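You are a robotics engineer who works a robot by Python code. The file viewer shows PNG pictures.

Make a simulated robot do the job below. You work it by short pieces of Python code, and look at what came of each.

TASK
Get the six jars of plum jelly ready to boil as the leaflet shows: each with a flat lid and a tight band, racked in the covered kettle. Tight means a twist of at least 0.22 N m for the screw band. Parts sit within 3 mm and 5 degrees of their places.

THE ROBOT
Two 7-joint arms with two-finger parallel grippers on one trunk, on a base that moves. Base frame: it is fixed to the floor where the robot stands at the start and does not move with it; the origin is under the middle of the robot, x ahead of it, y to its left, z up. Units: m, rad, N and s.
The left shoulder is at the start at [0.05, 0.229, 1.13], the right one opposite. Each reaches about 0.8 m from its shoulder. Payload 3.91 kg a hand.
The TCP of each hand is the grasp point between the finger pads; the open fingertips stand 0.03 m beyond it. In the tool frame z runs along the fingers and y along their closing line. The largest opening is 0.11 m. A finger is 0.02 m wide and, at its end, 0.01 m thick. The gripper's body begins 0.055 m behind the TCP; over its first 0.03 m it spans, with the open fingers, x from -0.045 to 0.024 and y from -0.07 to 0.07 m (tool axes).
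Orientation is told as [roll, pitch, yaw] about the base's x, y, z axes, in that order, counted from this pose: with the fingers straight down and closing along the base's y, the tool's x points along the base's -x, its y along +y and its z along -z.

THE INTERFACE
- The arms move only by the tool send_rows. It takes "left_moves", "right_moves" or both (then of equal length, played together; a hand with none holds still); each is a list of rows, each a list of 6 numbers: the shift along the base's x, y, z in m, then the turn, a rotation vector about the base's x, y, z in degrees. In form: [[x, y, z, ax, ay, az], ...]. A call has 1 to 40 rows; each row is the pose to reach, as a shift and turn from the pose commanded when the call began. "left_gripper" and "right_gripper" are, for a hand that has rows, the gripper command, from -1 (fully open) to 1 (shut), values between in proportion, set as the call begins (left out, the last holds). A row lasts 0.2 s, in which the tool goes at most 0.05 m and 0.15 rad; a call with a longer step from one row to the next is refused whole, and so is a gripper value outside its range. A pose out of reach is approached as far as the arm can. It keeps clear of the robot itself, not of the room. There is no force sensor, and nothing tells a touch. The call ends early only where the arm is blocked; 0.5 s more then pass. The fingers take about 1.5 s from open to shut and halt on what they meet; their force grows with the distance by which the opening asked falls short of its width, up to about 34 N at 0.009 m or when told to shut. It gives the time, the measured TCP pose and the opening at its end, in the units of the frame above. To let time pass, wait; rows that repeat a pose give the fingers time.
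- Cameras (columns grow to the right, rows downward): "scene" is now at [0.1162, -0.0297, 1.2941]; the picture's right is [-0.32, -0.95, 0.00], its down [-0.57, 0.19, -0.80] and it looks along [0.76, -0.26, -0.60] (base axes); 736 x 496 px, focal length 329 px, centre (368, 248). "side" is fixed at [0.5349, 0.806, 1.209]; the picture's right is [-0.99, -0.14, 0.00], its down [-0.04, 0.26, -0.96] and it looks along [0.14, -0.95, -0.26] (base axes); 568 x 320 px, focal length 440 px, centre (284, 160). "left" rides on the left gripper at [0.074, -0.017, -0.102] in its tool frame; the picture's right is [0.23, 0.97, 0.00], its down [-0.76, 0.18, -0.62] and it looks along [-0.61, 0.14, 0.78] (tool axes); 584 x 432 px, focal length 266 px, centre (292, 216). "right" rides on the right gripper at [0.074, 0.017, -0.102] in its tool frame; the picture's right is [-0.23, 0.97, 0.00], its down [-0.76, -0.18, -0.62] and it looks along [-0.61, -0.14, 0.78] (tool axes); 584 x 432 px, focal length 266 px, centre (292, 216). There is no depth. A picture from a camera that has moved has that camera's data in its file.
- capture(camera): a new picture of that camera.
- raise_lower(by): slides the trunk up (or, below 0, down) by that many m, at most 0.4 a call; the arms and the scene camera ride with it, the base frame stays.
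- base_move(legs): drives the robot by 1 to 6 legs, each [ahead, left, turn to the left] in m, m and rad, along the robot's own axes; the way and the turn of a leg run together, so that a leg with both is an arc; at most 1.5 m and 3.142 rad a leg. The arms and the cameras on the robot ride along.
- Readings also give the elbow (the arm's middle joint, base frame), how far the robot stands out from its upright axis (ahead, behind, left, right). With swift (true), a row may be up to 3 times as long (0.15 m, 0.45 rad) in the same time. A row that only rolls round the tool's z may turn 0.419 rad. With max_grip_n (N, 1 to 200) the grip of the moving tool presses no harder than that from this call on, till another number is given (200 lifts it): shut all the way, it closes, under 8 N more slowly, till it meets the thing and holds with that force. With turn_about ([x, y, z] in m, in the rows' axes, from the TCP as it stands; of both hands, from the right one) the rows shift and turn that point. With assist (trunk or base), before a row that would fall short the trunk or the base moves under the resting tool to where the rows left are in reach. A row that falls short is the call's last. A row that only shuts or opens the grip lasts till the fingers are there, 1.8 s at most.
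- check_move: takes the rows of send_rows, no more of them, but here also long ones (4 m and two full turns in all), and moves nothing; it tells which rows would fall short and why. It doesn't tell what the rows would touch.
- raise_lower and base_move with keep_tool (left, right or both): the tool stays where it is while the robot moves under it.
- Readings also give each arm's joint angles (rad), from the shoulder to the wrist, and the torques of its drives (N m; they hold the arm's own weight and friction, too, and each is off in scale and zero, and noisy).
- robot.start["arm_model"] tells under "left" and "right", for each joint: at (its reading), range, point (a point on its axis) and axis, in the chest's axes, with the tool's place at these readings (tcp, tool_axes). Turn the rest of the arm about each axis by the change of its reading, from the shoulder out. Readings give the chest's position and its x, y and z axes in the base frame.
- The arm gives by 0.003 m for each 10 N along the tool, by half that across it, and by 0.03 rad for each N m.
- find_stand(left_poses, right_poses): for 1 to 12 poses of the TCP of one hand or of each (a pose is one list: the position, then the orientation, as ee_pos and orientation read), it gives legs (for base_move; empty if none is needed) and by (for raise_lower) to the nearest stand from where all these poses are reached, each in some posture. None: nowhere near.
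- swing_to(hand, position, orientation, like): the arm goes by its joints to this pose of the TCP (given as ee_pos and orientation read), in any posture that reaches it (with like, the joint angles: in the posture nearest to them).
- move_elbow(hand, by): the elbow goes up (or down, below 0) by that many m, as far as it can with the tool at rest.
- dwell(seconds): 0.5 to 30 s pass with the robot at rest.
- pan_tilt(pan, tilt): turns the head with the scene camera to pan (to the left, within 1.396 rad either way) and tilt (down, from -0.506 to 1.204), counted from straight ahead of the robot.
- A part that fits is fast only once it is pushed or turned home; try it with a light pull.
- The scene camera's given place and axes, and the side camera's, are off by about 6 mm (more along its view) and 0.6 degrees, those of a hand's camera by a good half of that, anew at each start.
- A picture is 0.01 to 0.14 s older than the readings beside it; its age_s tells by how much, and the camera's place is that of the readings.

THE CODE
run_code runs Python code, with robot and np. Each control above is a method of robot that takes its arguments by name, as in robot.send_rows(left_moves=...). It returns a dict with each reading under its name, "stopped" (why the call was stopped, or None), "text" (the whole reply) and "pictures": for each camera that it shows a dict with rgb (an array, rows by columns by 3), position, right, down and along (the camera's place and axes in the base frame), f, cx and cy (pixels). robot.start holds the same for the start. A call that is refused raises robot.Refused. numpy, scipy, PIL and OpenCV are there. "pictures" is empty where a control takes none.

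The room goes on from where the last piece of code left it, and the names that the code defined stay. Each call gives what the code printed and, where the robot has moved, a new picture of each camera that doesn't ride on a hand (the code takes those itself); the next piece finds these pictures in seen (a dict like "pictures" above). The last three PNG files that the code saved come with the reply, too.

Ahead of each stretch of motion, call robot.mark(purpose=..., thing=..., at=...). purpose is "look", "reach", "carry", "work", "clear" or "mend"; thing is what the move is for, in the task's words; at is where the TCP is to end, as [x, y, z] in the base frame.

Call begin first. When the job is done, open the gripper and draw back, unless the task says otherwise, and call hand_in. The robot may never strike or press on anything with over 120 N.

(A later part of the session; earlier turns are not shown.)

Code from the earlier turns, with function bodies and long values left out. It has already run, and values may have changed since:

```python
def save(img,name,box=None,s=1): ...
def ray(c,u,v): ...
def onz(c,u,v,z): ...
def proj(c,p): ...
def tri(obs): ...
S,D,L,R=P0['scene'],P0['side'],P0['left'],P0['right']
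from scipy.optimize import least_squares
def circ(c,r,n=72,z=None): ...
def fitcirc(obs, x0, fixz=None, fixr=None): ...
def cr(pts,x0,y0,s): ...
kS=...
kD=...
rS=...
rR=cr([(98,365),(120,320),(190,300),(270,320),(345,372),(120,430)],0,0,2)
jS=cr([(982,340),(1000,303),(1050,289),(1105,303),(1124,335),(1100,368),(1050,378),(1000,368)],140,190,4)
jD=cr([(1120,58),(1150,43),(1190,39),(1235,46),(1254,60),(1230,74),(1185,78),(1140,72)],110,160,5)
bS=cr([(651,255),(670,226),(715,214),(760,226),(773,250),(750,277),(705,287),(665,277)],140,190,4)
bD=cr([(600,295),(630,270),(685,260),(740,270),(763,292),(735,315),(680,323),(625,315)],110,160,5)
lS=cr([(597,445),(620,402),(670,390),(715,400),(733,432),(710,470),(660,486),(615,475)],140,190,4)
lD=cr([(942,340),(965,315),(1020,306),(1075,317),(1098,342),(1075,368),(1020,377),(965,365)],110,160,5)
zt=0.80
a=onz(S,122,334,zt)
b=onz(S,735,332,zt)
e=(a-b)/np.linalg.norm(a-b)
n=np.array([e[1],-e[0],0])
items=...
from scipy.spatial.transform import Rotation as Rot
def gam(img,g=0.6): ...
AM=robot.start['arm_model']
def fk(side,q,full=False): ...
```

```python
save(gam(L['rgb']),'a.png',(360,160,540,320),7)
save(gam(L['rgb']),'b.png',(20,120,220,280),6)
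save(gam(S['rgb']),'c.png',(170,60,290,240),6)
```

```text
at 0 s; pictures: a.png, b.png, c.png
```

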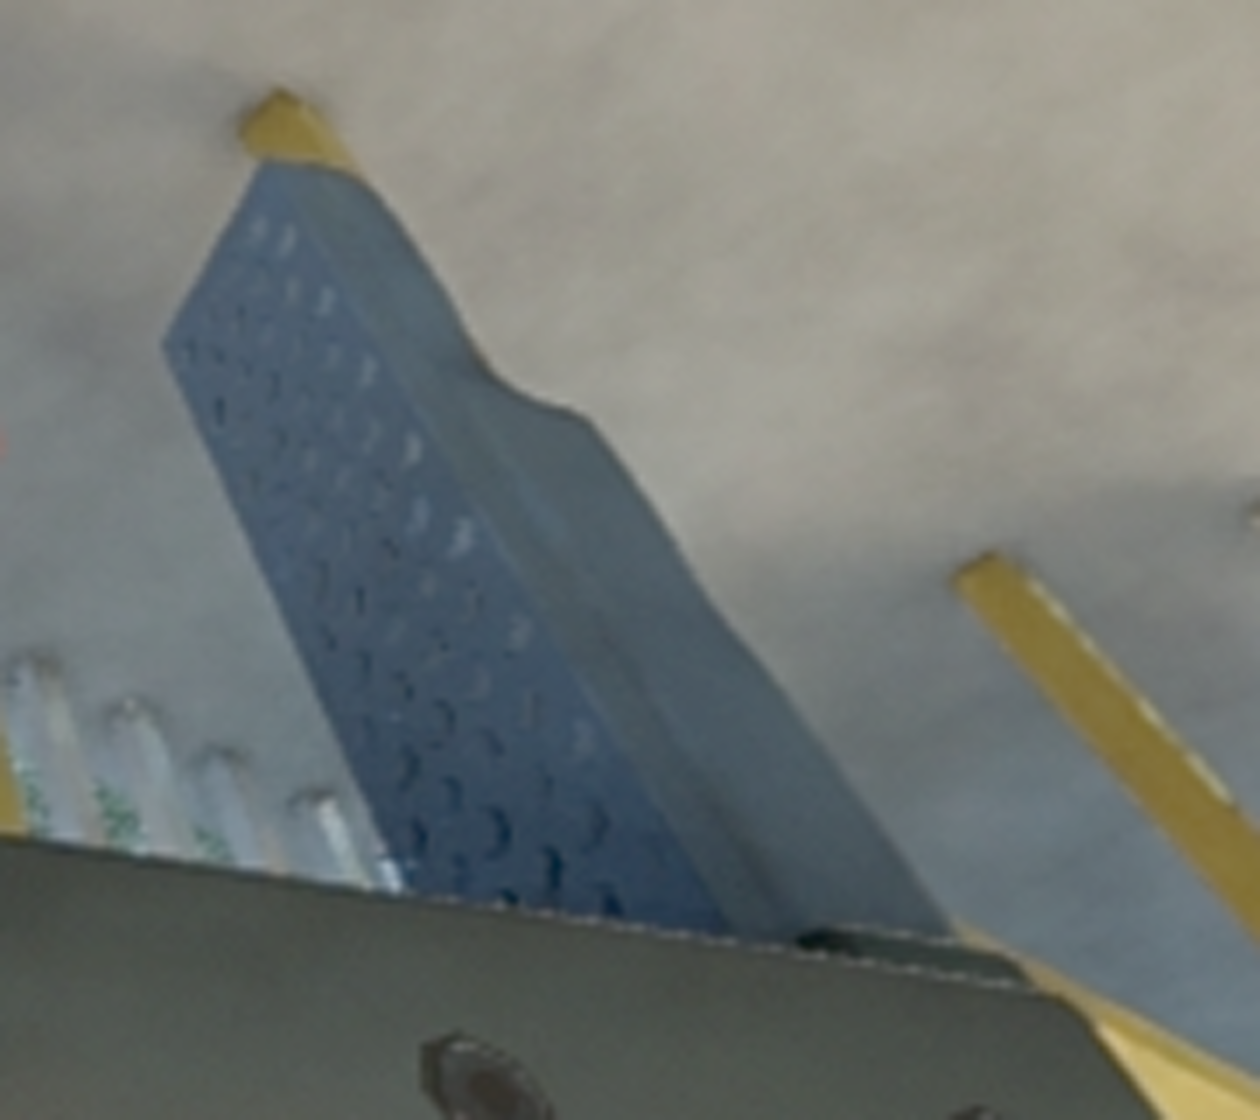

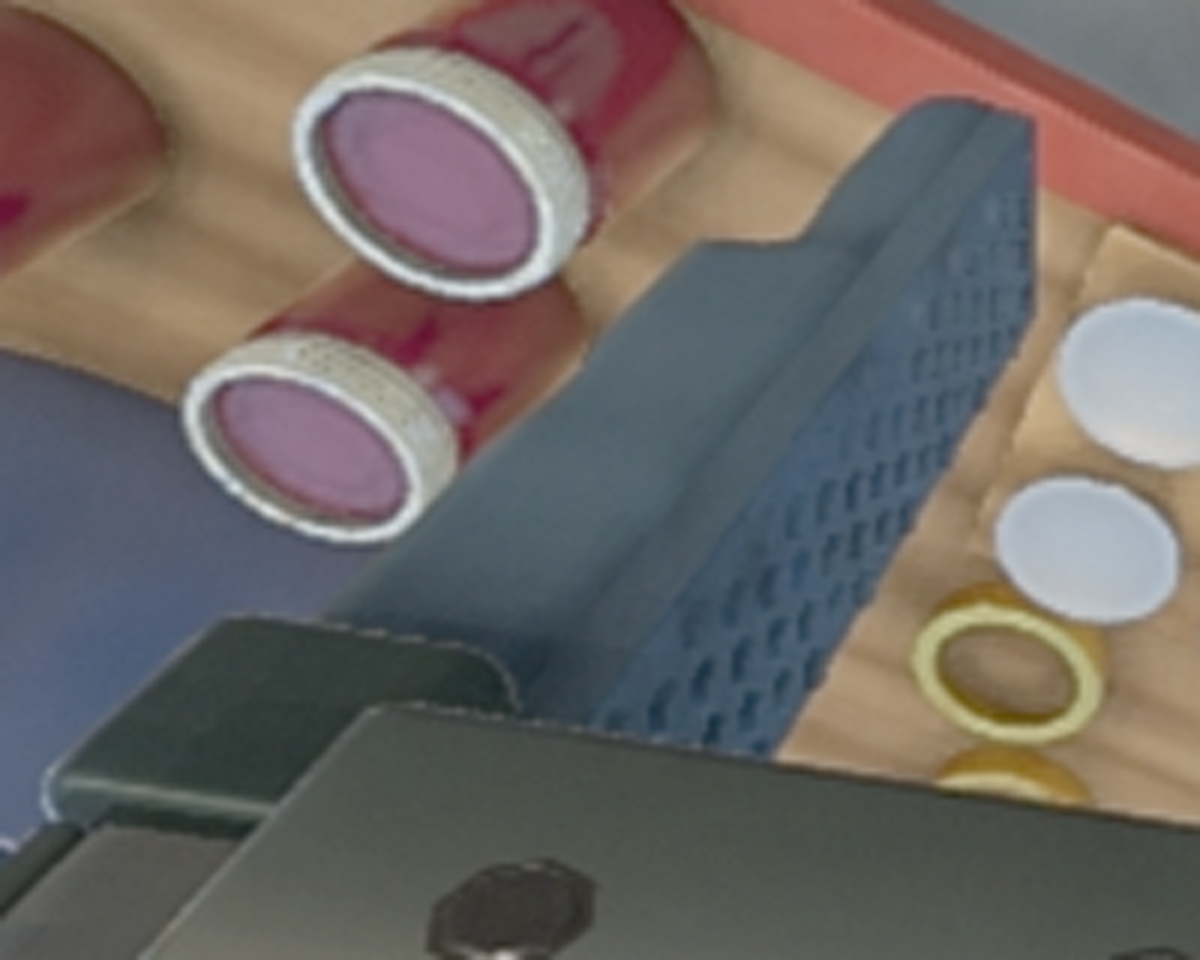

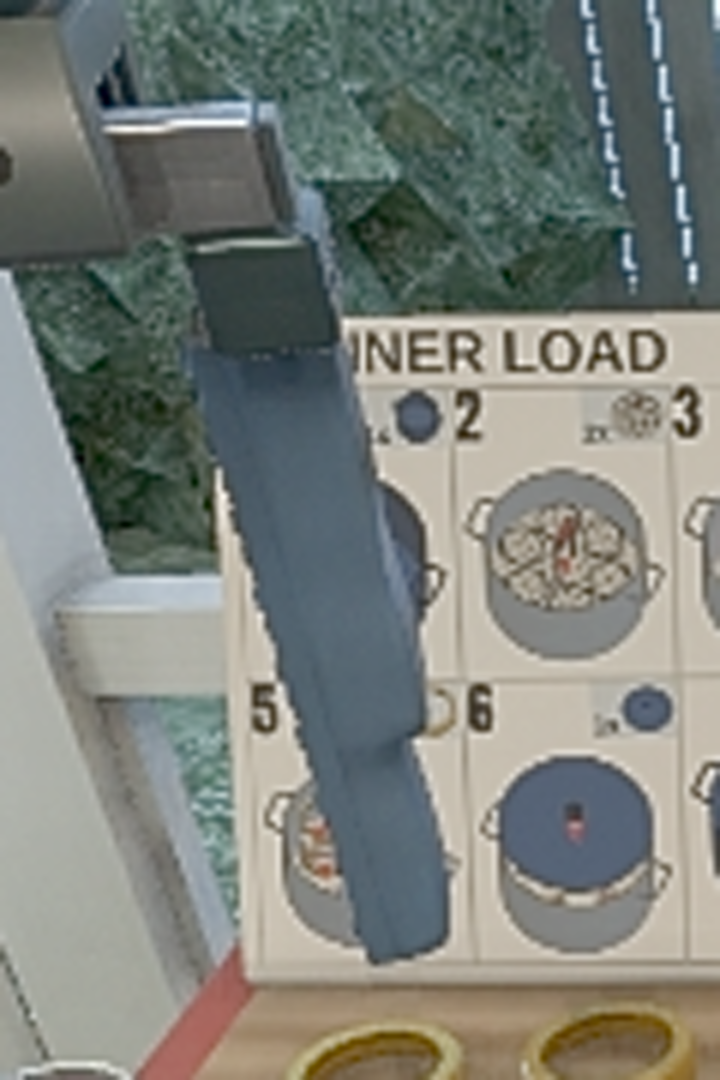

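```python
R0=np.diag([-1.,1,-1])
def Rtool(rpy): return Rot.from_euler('xyz',rpy).as_matrix()@R0
def totool(c,pos,rpy):
    Rt=Rtool(rpy);o=dict(c)
    o['position']=Rt.T@(np.array(c['position'])-pos)
    for k in('right','down','along'):o[k]=Rt.T@np.array(c[k])
    return o
Lt=totool(L,robot.start['left_ee_pos'],robot.start['left_orientation']);Rt_=totool(R,robot.start['right_ee_pos'],robot.start['right_orientation'])
for c in (Lt,Rt_): print([c[k] for k in('position','right','down','along')])
def onax(c,u,v,ax,val):
    o,d=ray(c,u,v);return o+d*(val-o[ax])/d[ax]
print('pad corners on y=.055')
for p in cr([(265,160),(163,345),(730,935),(405,890)],360,160,7): print(onax(Lt,*p,1,0.055))
for p in cr([(1033,120),(1033,325),(590,720),(780,760)],20,120,6): print(onax(Lt,*p,1,-0.055))
print('outline on x=.01')
for p in cr([(265,160),(355,175),(410,245),(490,378),(582,415),(720,612),(950,925),(730,935)],360,160,7): print(onax(Lt,*p,0,0.01))
for p in cr([(1033,120),(925,98),(805,238),(700,243),(580,370),(325,615),(590,720)],20,120,6): print(onax(Lt,*p,0,0.01))
```

```text
[array([ 0.0737, -0.0189, -0.1004]), array([ 0.2272,  0.9738, -0.0003]), array([-0.7605,  0.1773, -0.6247]), array([-0.6083,  0.1422,  0.7809])]
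[array([ 0.0738,  0.0171, -0.1013]), array([-0.228 ,  0.9736,  0.0003]), array([-0.7598, -0.1778, -0.6253]), array([-0.6089, -0.1428,  0.7803])]
pad corners on y=.055
[0.012  0.055  0.0247]
[-0.0064  0.055   0.0245]
[ 0.0124  0.055  -0.0467]
[-0.0064  0.055  -0.0306]
[ 0.0108 -0.055   0.0263]
[-0.009  -0.055   0.0262]
[ 0.0112 -0.055  -0.0455]
[-0.009  -0.055  -0.0286]
outline on x=.01
[0.01   0.0574 0.0287]
[0.01   0.0656 0.0295]
[0.01   0.0666 0.0196]
[0.01   0.0659 0.0028]
[0.01   0.0719 0.0003]
[ 0.01    0.0719 -0.0189]
[ 0.01    0.0727 -0.0416]
[ 0.01    0.0579 -0.0446]
[ 0.01   -0.0554  0.0278]
[ 0.01   -0.0641  0.0277]
[ 0.01   -0.0639  0.0025]
[ 0.01   -0.0695 -0.0007]
[ 0.01   -0.0693 -0.0172]
[ 0.01   -0.0698 -0.0404]
[ 0.01   -0.0557 -0.0444]
at 0 s; pictures: none, as the robot has not moved
```

```python
l1=onz(S,360+858/4,130+558/4,0.81);l2=onz(S,360+925/4,130+648/4,0.81);print(l1,l2,np.linalg.norm(l1-l2),(l1+l2)/2,np.arctan2(*(l1-l2)[[1,0]]))
robot.mark(purpose='look',thing='room between the robot and the table',at=list(robot.start['right_ee_pos']))
r=robot.pan_tilt(pan=-0.328,tilt=1.2);print(r['text'])
```

```text
[ 0.5033 -0.6561  0.81  ] [ 0.4353 -0.6313  0.81  ] 0.07237542497360606 [ 0.4693 -0.6437  0.81  ] -0.3486698349088369
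t: 1.4
left_ee_pos: [0.3457, 0.0687, 1.1979]
left_orientation: [-0.001, 0.001, 0.0]
left_width: 0.11
left_joint angles: [2.002, 0.419, -1.22, 1.744, 2.093, -1.981, 1.508]
left_joint torques: [8.95, -0.25, 5.74, -3.14, 0.03, -0.09, -0.01]
left_elbow: [0.3098, 0.3373, 1.2579]
right_ee_pos: [0.2892, -0.1991, 1.1711]
right_orientation: [0.002, 0.002, 0.002]
right_width: 0.1099
right_joint angles: [-0.148, 2.382, 0.785, 2.114, -0.627, 1.522, -2.22]
right_joint torques: [5.58, 3.75, 3.05, -5.08, -0.05, -0.06, 0.05]
right_elbow: [0.0983, -0.4348, 1.3571]
trunk travel left (down, up): [-0.35, 0.153]
robot x, y, heading: [0.0049, 0.0007, 0.001]
stands out: [0.392, 0.295, 0.403, 0.504]
chest position: [0.0003, 0.0003, 1.1292]
chest axes: [[1.0, 0.0, 0.0], [0.0, 1.0, 0.0], [0.0, 0.0, 1.0]]
head pan, tilt: [-0.328, 1.201]
at 1 s; pictures: scene, side
```

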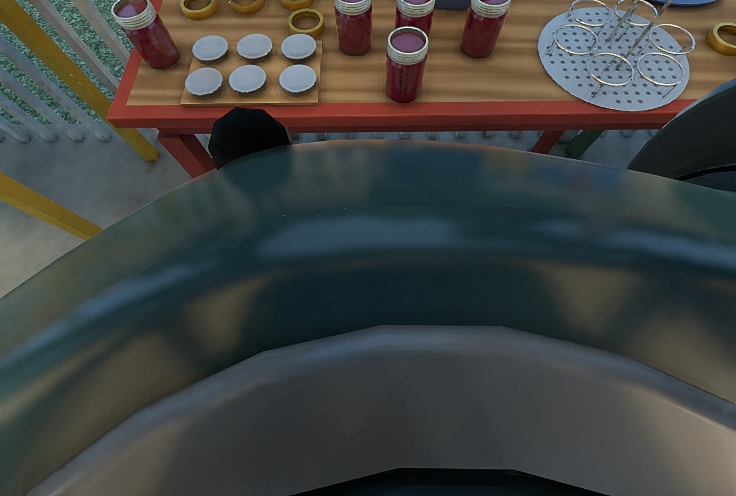

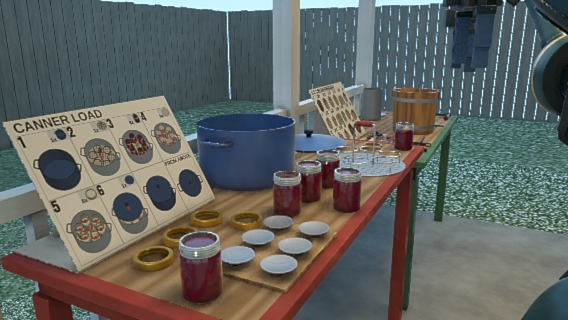

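```python
S1=seen['scene']
for nm,(u,v) in dict(legL=(247,477),legR=(599,476),legBL=(278,358),legBR=(540,358)).items():
    p=onz(S,u,v,0);print(nm,p,round(p@n,3),round(p@e,3))
HT=np.arctan2(n[1],n[0])
ST=r
def ne(a,b,z=0): return n*a+e*b+np.array([0,0,z])
def leg_to(xy,h):
    x,y,h0=ST['robot x, y, heading']
    d=Rot.from_euler('z',-h0).as_matrix()[:2,:2]@(np.array(xy[:2])-[x,y]);th=h-h0
    a,b=(np.sin(th)/th,(1-np.cos(th))/th) if abs(th)>1e-4 else (1,0)
    v=np.linalg.solve([[a,-b],[b,a]],d);return [float(v[0]),float(v[1]),float(th)]
tgt=ne(0.205,-0.09);lg=leg_to(tgt,HT+np.radians(45));print(tgt,lg)
robot.mark(purpose='reach',thing='rack',at=[0.469,-0.643,0.95])
r=robot.base_move(legs=[lg]);print(r['stopped'])
r=robot.pan_tilt(pan=-0.80,tilt=0.66);ST=r;print(r['text'])
```

```text
legL [0.6585 0.2206 0.    ] 0.554 0.419
legR [ 0.2739 -0.9162 -0.    ] 0.552 -0.781
legBL [1.1006 0.0669 0.    ] 1.022 0.414
legBR [ 0.7161 -1.0605  0.    ] 1.017 -0.777
[ 0.1656 -0.1507  0.    ] [0.12285962253559879, -0.18577118904931184, 0.45977535688470644]
None
t: 5.3
left_ee_pos: [0.4426, 0.0568, 1.196]
left_orientation: [-0.001, 0.001, 0.449]
left_width: 0.11
left_joint angles: [2.002, 0.419, -1.22, 1.744, 2.093, -1.981, 1.508]
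left_joint torques: [9.11, -0.14, 6.38, -3.13, 0.0, -0.04, 0.01]
left_elbow: [0.2967, 0.2854, 1.2569]
right_ee_pos: [0.5082, -0.2094, 1.1707]
right_orientation: [0.001, -0.002, 0.447]
right_width: 0.1099
right_joint angles: [-0.148, 2.382, 0.785, 2.114, -0.627, 1.522, -2.22]
right_joint torques: [5.45, 3.87, 3.04, -5.08, -0.06, -0.06, 0.07]
right_elbow: [0.4347, -0.5015, 1.3594]
trunk travel left (down, up): [-0.35, 0.153]
robot x, y, heading: [0.1598, -0.1546, 0.447]
stands out: [0.392, 0.295, 0.403, 0.504]
chest position: [0.1614, -0.1542, 1.1309]
chest axes: [[0.9017, 0.4324, 0.0], [-0.4324, 0.9017, 0.0], [0.0, 0.0, 1.0]]
head pan, tilt: [-0.801, 0.658]
at 5 s; pictures: scene, side
```

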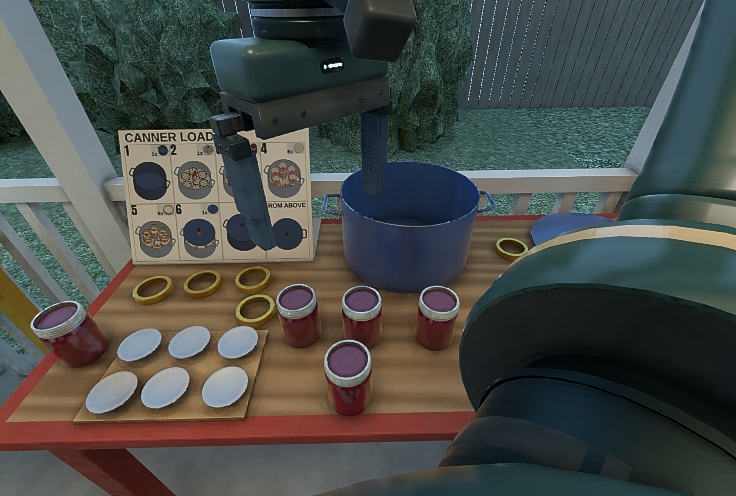

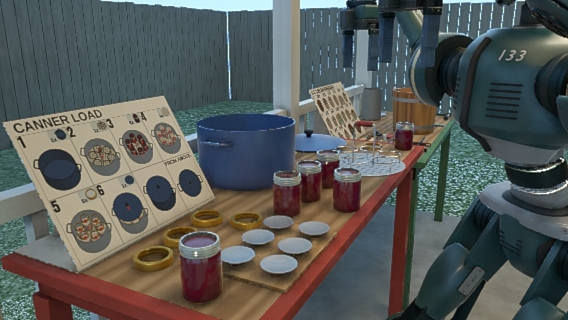

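```python
S2=seen['scene'];D2=seen['side']
save(gam(D2['rgb']),'a.png',(330,0,568,320),4)
for u,v in [(448,60),(480,193),(445,245),(410,300),(390,318)]:
    o,d=ray(D2,u,v)
    for ee in (-0.05,-0.2):
        p=o+d*((ee-o@e)/(d@e));print((u,v),ee,'n',round(p@n,3),'z',round(p[2],3))
```

```text
(448, 60) -0.05 n 0.369 z 1.17
(448, 60) -0.2 n 0.387 z 1.164
(480, 193) -0.05 n 0.278 z 0.893
(480, 193) -0.2 n 0.282 z 0.845
(445, 245) -0.05 n 0.337 z 0.758
(445, 245) -0.2 n 0.35 z 0.69
(410, 300) -0.05 n 0.403 z 0.597
(410, 300) -0.2 n 0.427 z 0.503
(390, 318) -0.05 n 0.448 z 0.532
(390, 318) -0.2 n 0.479 z 0.429
at 5 s; pictures: a.png
```

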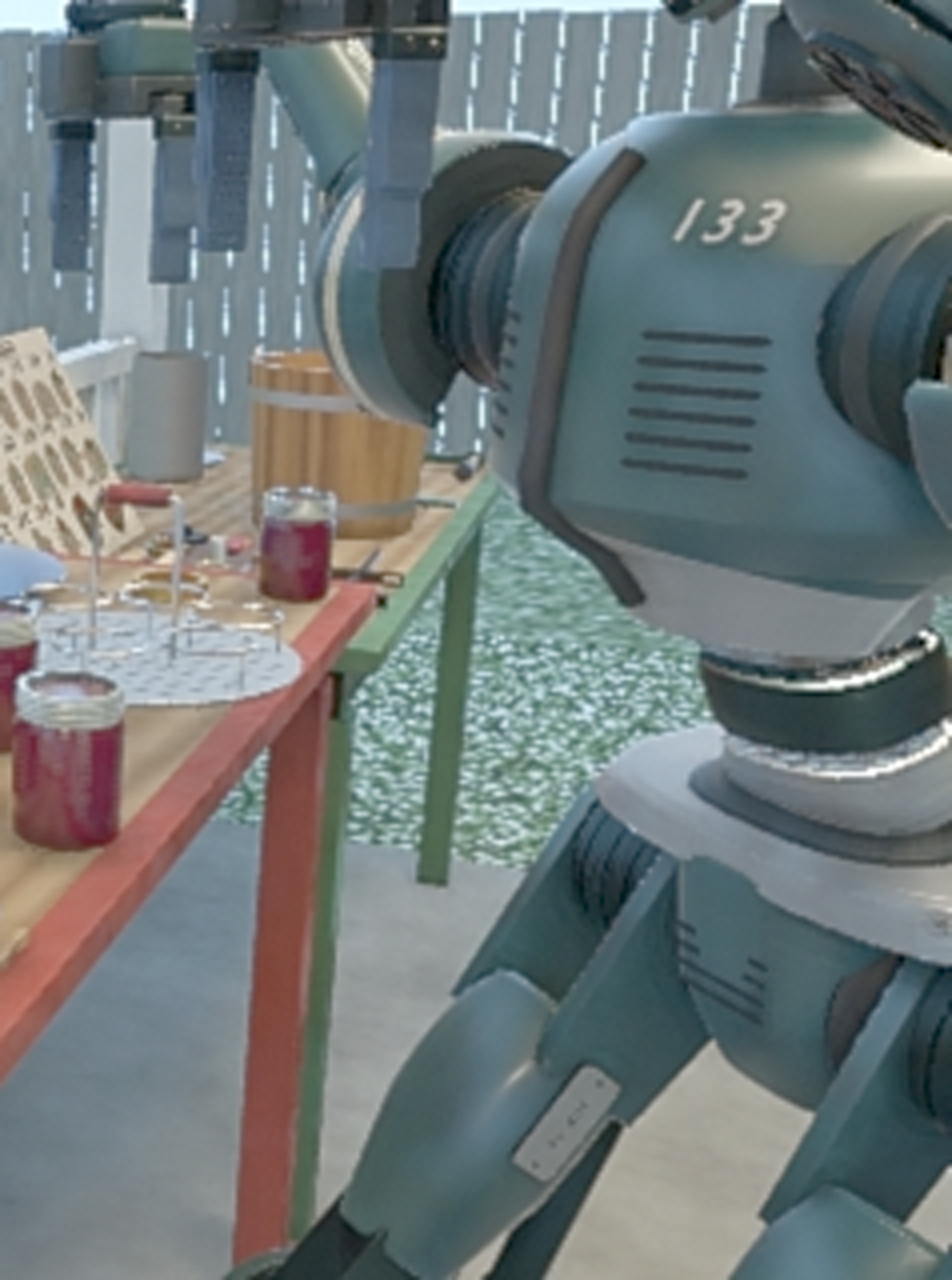

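```python
L2=robot.capture(camera='left')['pictures']['left'];R2=robot.capture(camera='right')['pictures']['right']
def camR(c):
    M=np.stack([c['right'],c['down'],c['along']],1);U,_,Vt=np.linalg.svd(M);return U@Vt
for a,b,c,d in [(R,L,R2,L2)]:
    print(camR(a).T@(b['position']-a['position']),camR(c).T@(d['position']-c['position']))
    print(Rot.from_matrix(camR(a).T@camR(b)).as_rotvec(),Rot.from_matrix(camR(c).T@camR(d)).as_rotvec())
print(R['position'][2],R2['position'][2],L['position'][2],L2['position'][2])
c=totool(R2,ST['right_ee_pos'],ST['right_orientation']);print([c[k] for k in('position','right','down','along')])
print({k:v for k,v in S2.items() if k!='rgb'},{k:v for k,v in S1.items() if k!='rgb'})
save(R2['rgb'],'a.png',s=2);save(L2['rgb'],'b.png',s=2);save(S2['rgb'],'c.png',(0,110,540,440),3)
```

```text
[ 0.239   0.0179 -0.0184] [ 0.2386  0.016  -0.0179]
[-0.0002  0.2839 -0.3585] [ 0.0007  0.2842 -0.3577]
1.2726 1.2735 1.2984 1.2979
[array([ 0.0739,  0.0185, -0.1029]), array([-0.2256,  0.9742, -0.0006]), array([-0.7626, -0.1769, -0.6223]), array([-0.6063, -0.1399,  0.7829])]
{'position': array([ 0.2722, -0.1732,  1.2925]), 'right': array([-0.3462, -0.9382,  0.    ]), 'down': array([-0.5739,  0.2118, -0.7911]), 'along': array([ 0.7421, -0.2739, -0.6117]), 'f': 328.9, 'cx': 368.0, 'cy': 248.0, 'age_s': 0.028} {'position': array([ 0.0842, -0.0188,  1.251 ]), 'right': array([-0.3228, -0.9465,  0.    ]), 'down': array([-0.8823,  0.301 , -0.3619]), 'along': array([ 0.3425, -0.1168, -0.9322]), 'f': 328.9, 'cx': 368.0, 'cy': 248.0, 'age_s': 0.019}
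at 5 s; pictures: a.png, b.png, c.png
```

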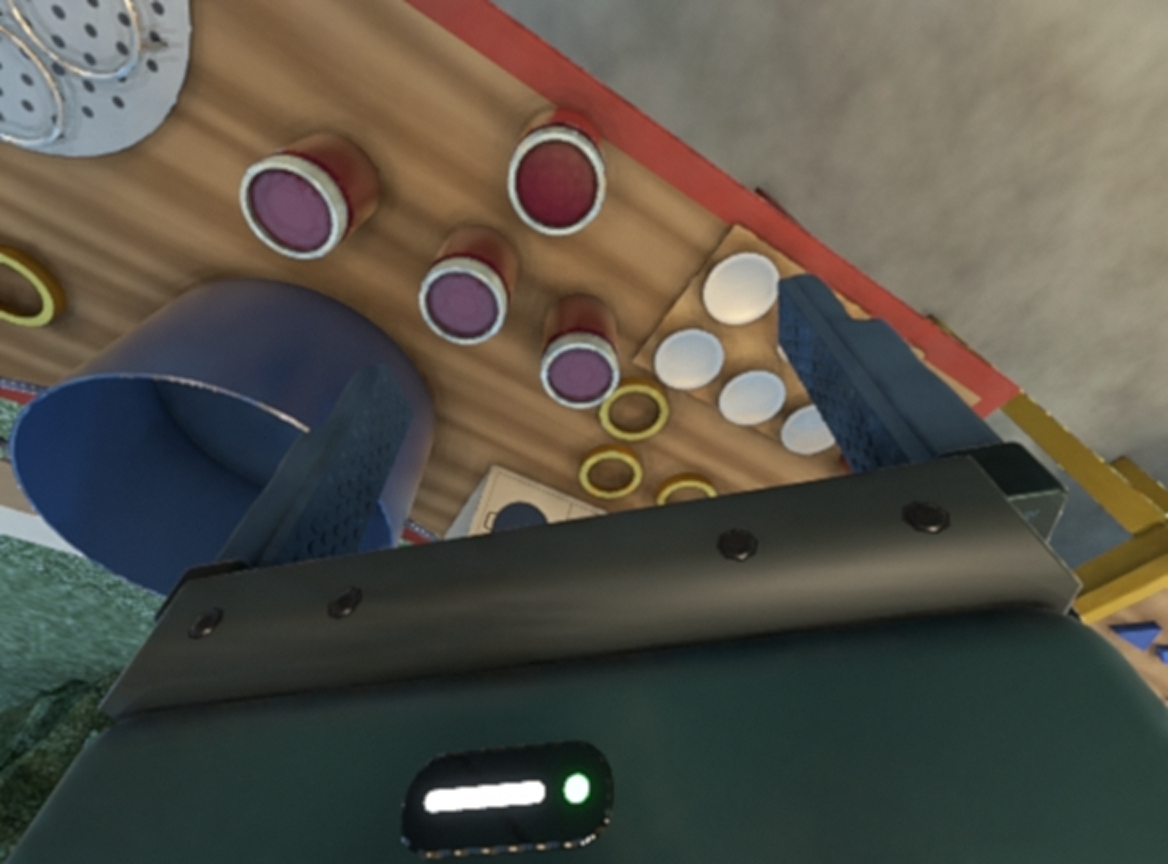

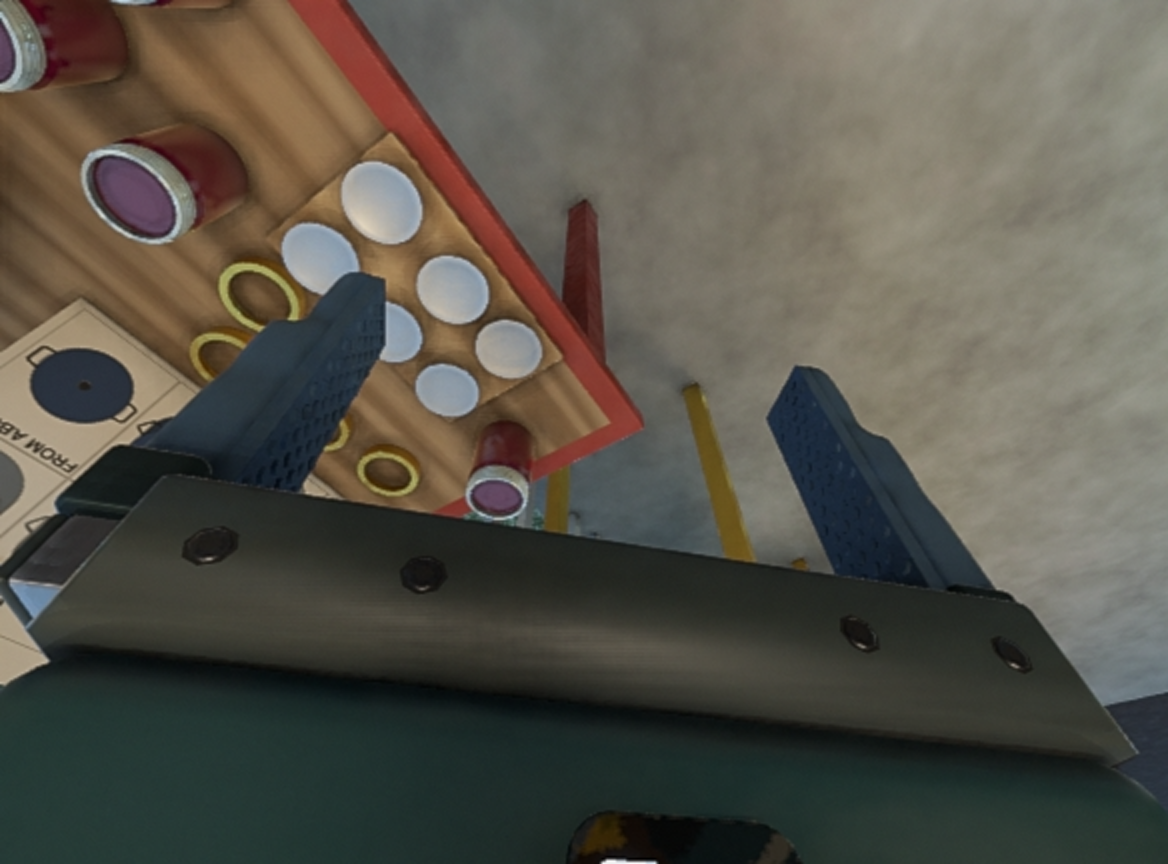

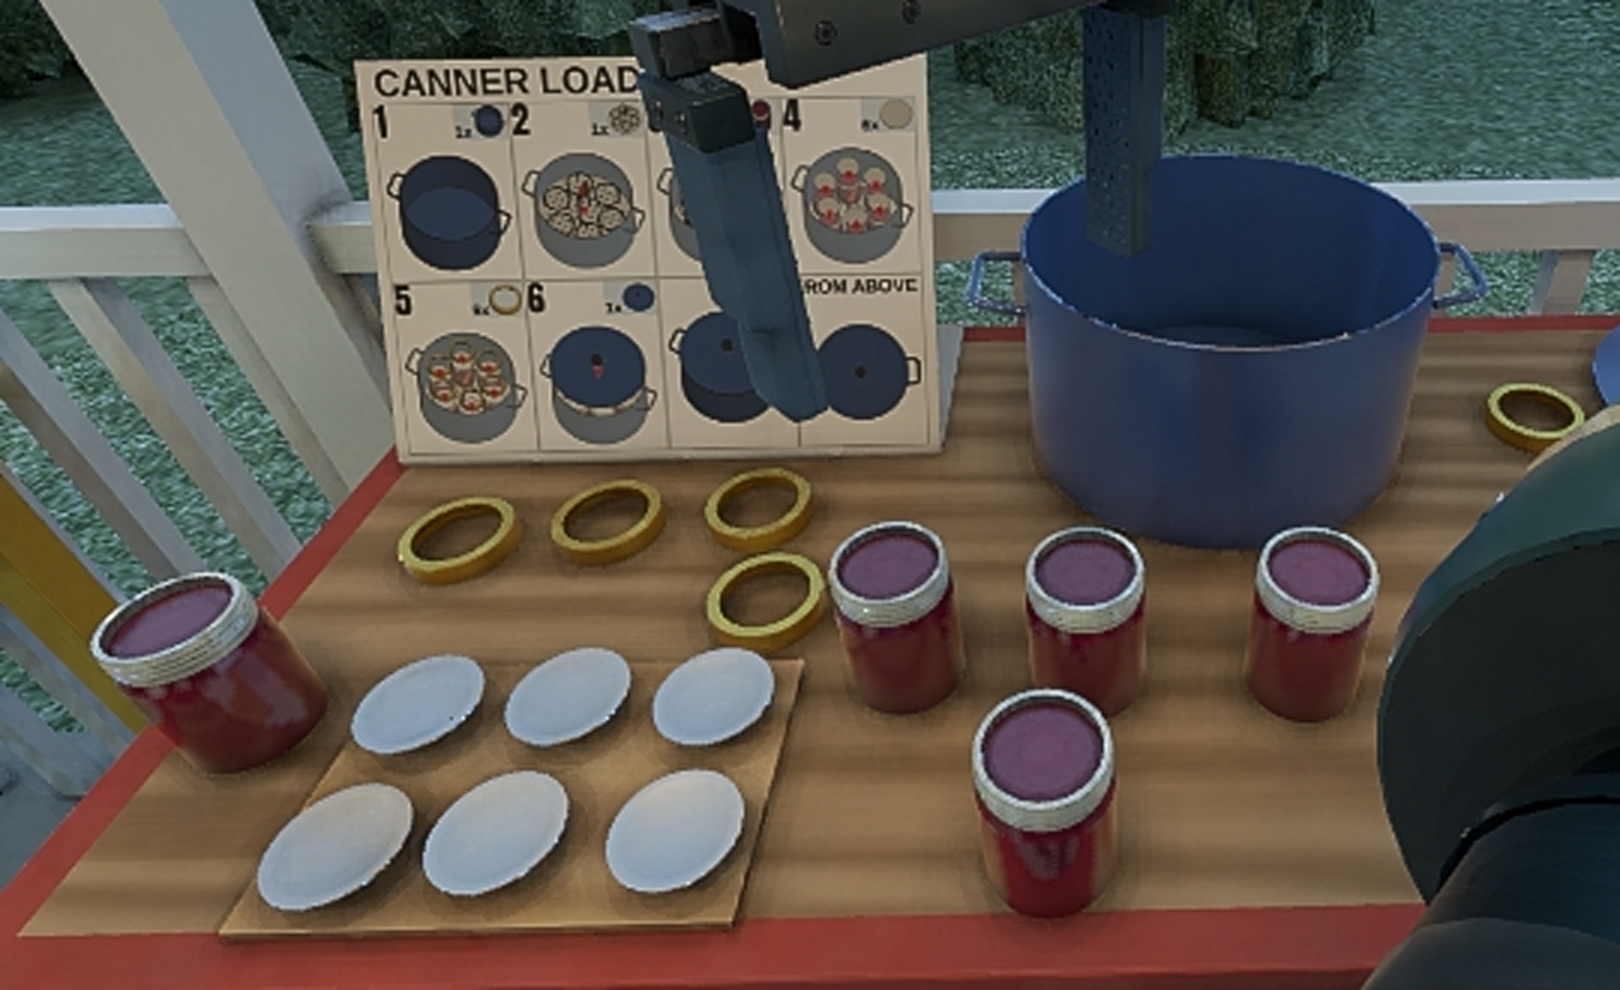

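```python
from scipy.ndimage import map_coordinates, gaussian_filter
from scipy.sparse import lil_matrix
PICS={'S':('scene',S),'S2':('scene',S2),'D':('side',D),'L':('left',L),'R':('right',R),'L2':('left',L2),'R2':('right',R2)}
def adj(c,d):
    M=camR(c);o=dict(c);o['position']=np.array(c['position'])+M@d[:3];M=M@Rot.from_rotvec(d[3:]).as_matrix()
    o['right'],o['down'],o['along']=M.T;return o
def crd(d,x0,y0,s): return {k:(x0+u/s,y0+v/s) for k,(u,v) in d.items()}
CEN={'S':dict(jF=(403,273.5),j2=(357,236.5),j3=(408.3,237.7),j4=(469.3,239),jL=(177.5,246),lA=(221.5,301),lB=(261,299.5),lC=(306,299.5),lD=(233.7,273.5),lE=(272,272.5),lF=(310,273),b1=(232.5,238.5),b2=(271.3,235.3),b3=(311.7,233),b4=(318,252.5),b5=(525,213.8),b6=(678.5,266.5)),
'S2':crd(dict(jF=(1044,750),j2=(890,562),j3=(1086,566),j4=(1318,568),jL=(168,615),lA=(335,846),lB=(496,832),lC=(675,831),lD=(418,703),lE=(567,696),lF=(714,696),b1=(458,532),b2=(607,514),b3=(758,502),b4=(766,595),b5=(1535,411)),0,110,3),
'R2':crd(dict(jF=(556,184),j4=(293,207),j3=(463,307),j2=(580,376),lC=(741,288),lF=(689,359),lE=(751,397),b4=(633,413),b3=(610,475)),0,0,2),
'L2':crd(dict(j2=(131,196),lC=(382,202),lB=(452,289),lA=(509,349),lD=(447,390),jL=(496,497),b1=(387,474),b4=(260,297),lF=(319,259)),0,0,2),
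'R':crd(dict(jF=(616,441),j4=(461,513),lC=(790,416),lF=(771,472),b6=(30,432)),0,0,2),
'L':crd(dict(jF=(185,300),j3=(144,388),lC=(425,367),lB=(504,406),lA=(568,432),lF=(402,424),lE=(470,455),lD=(534,481),b4=(376,464)),0,0,2),
'D':crd(dict(jF=(1187,58),j2=(886,73),j3=(995,18),jL=(448,398),lC=(1020,341),lB=(925,429),lA=(844,521),lF=(842,311),lE=(741,385),lD=(635,475),b4=(681,291),b3=(484,280),b1=(217,474)),110,160,5)}
# parameter store: name -> value, with optional priors
PAR={};PRI={}
def addp(k,v,pri=None):
    PAR[k]=np.atleast_1d(np.array(v,float))
    if pri is not None: PRI[k]=(PAR[k].copy(),np.broadcast_to(np.array(pri,float),PAR[k].shape).copy())
for k in ('scene','side'): addp('m_'+k,np.zeros(6),[.006,.006,.009,.0105,.0105,.0105])
for k in ('left','right'): addp('m_'+k,np.zeros(6),[.0035,.0035,.005,.006,.006,.006])
def addpic(k,cam,c):
    PICS[k]=(cam,c);addp('p_'+k,np.zeros(6),[.0008]*3+[.0012]*3 if cam!='side' else [1e-5]*6)
for k,(cam,c) in list(PICS.items()): addpic(k,cam,c)
addp('z_j',.897);addp('z_l',.82);addp('z_b',.815);addp('r_j',.0325);addp('r_l',.034);addp('r_b',.037)
for k,uv in CEN['S'].items(): addp('c_'+k,onz(S,*uv,PAR['z_'+k[0]][0])[:2])
def cam(k,P=None):
    P=P or PAR;cm,c=PICS[k];return adj(c,P['m_'+cm]+P['p_'+k])
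def ellc(c,ctr,r):
    q=proj(c,circ(ctr,r,24));return (q.max(0)+q.min(0))/2
def solve(resf,free,loss='linear',fs=1.0):
    free=[k for k in free];sz=[len(PAR[k]) for k in free];off=np.cumsum([0]+sz)
    def un(x):
        P=dict(PAR)
        for k,a,b in zip(free,off[:-1],off[1:]):P[k]=x[a:b]
        return P
    def f(x):
        P=un(x);rr=resf(P)
        if loss!='linear': rr=np.sign(rr)*fs*np.sqrt(np.log1p((rr/fs)**2))
        return np.concatenate([rr]+[(P[k]-PRI[k][0])/PRI[k][1] for k in free if k in PRI])
    s=least_squares(f,np.concatenate([PAR[k] for k in free]),x_scale=0.003,method='lm',max_nfev=20000)
    PAR.update(un(s.x));sd=np.sqrt(np.diag(np.linalg.pinv(s.jac.T@s.jac)))
    return {k:sd[a:b] for k,a,b in zip(free,off[:-1],off[1:])},resf(PAR)
def resc(P):
    out=[]
    for pk,d in CEN.items():
        c=cam(pk,P)
        for k,uv in d.items(): out+=list((ellc(c,[*P['c_'+k],P['z_'+k[0]][0]],P['r_'+k[0]][0])-uv)/0.5)
    return np.array(out)
sd,rr=solve(resc,[k for k in PAR if k[0]!='r'])
print(np.sqrt(np.mean(rr**2))*.5,np.abs(rr).max()*.5)
for k in sd: print(k,PAR[k],sd[k])
```

```text
0.2894368697730067 0.767938550207873
m_scene [-0.0048  0.0095 -0.0096  0.0083 -0.014   0.0059] [0.0024 0.0028 0.0027 0.0035 0.0033 0.0025]
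m_side [ 0.0015 -0.0016 -0.0019 -0.0056  0.0032  0.0017] [0.0038 0.0039 0.0049 0.0032 0.004  0.0037]
m_left [-0.0013  0.0003  0.0014  0.0067 -0.0033 -0.0011] [0.0024 0.0025 0.0028 0.0037 0.0039 0.0034]
m_right [-0.0015  0.0002 -0.0035  0.005   0.0008  0.0036] [0.0025 0.0025 0.0028 0.0037 0.0033 0.0033]
p_S [ 0.0004 -0.0001 -0.0003  0.0004 -0.0002  0.0007] [0.0007 0.0007 0.0007 0.0011 0.001  0.001 ]
p_S2 [-0.0004  0.0003  0.0002 -0.0003 -0.     -0.0006] [0.0007 0.0007 0.0007 0.0011 0.001  0.001 ]
p_D [ 0. -0. -0. -0.  0.  0.] [0. 0. 0. 0. 0. 0.]
p_L [ 0.0002 -0.0001 -0.0005  0.0007  0.0003 -0.0007] [0.0007 0.0007 0.0007 0.0011 0.0011 0.0011]
p_R [ 0.0002  0.0004  0.0003 -0.0005  0.0003  0.0003] [0.0007 0.0007 0.0008 0.0011 0.0011 0.0011]
p_L2 [-0.0003  0.0001  0.0005 -0.0004 -0.0004  0.0006] [0.0007 0.0007 0.0007 0.0011 0.0011 0.0011]
p_R2 [-0.0003 -0.0004 -0.0004  0.0007 -0.0003 -0.0002] [0.0007 0.0007 0.0008 0.0011 0.0011 0.0011]
z_j [0.8986] [0.0034]
z_l [0.8252] [0.0036]
z_b [0.8156] [0.0038]
c_jF [ 0.5234 -0.2233] [0.0023 0.0026]
c_j2 [ 0.6657 -0.1779] [0.0026 0.0025]
c_j3 [ 0.6238 -0.2777] [0.0027 0.0029]
c_j4 [ 0.5773 -0.3955] [0.0028 0.0034]
c_jL [0.7586 0.185 ] [0.0027 0.0024]
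c_lA [0.6413 0.1141] [0.0023 0.0021]
c_lB [0.6213 0.0388] [0.0023 0.0021]
c_lC [ 0.5909 -0.0465] [0.0022 0.0021]
c_lD [0.7232 0.0905] [0.0026 0.0022]
c_lE [0.699  0.0105] [0.0026 0.0022]
c_lF [ 0.67   -0.0682] [0.0025 0.0023]
c_b1 [0.8839 0.0959] [0.0034 0.0026]
c_b2 [ 0.8665 -0.0011] [0.0036 0.0026]
c_b3 [ 0.8426 -0.1028] [0.0033 0.0027]
c_b4 [ 0.7494 -0.1009] [0.0029 0.0025]
c_b5 [ 0.735  -0.6908] [0.0044 0.0059]
c_b6 [ 0.4292 -0.8539] [0.0039 0.0072]
at 5 s; pictures: none, as the robot has not moved
```

```python
save(gam(R['rgb']),'a.png',(370,120,490,260),8)
save(gam(R['rgb']),'b.png',(110,170,230,300),8)
save(gam(S['rgb']),'c.png',(500,200,680,340),8)
```

```text
at 5 s; pictures: a.png, b.png, c.png
```

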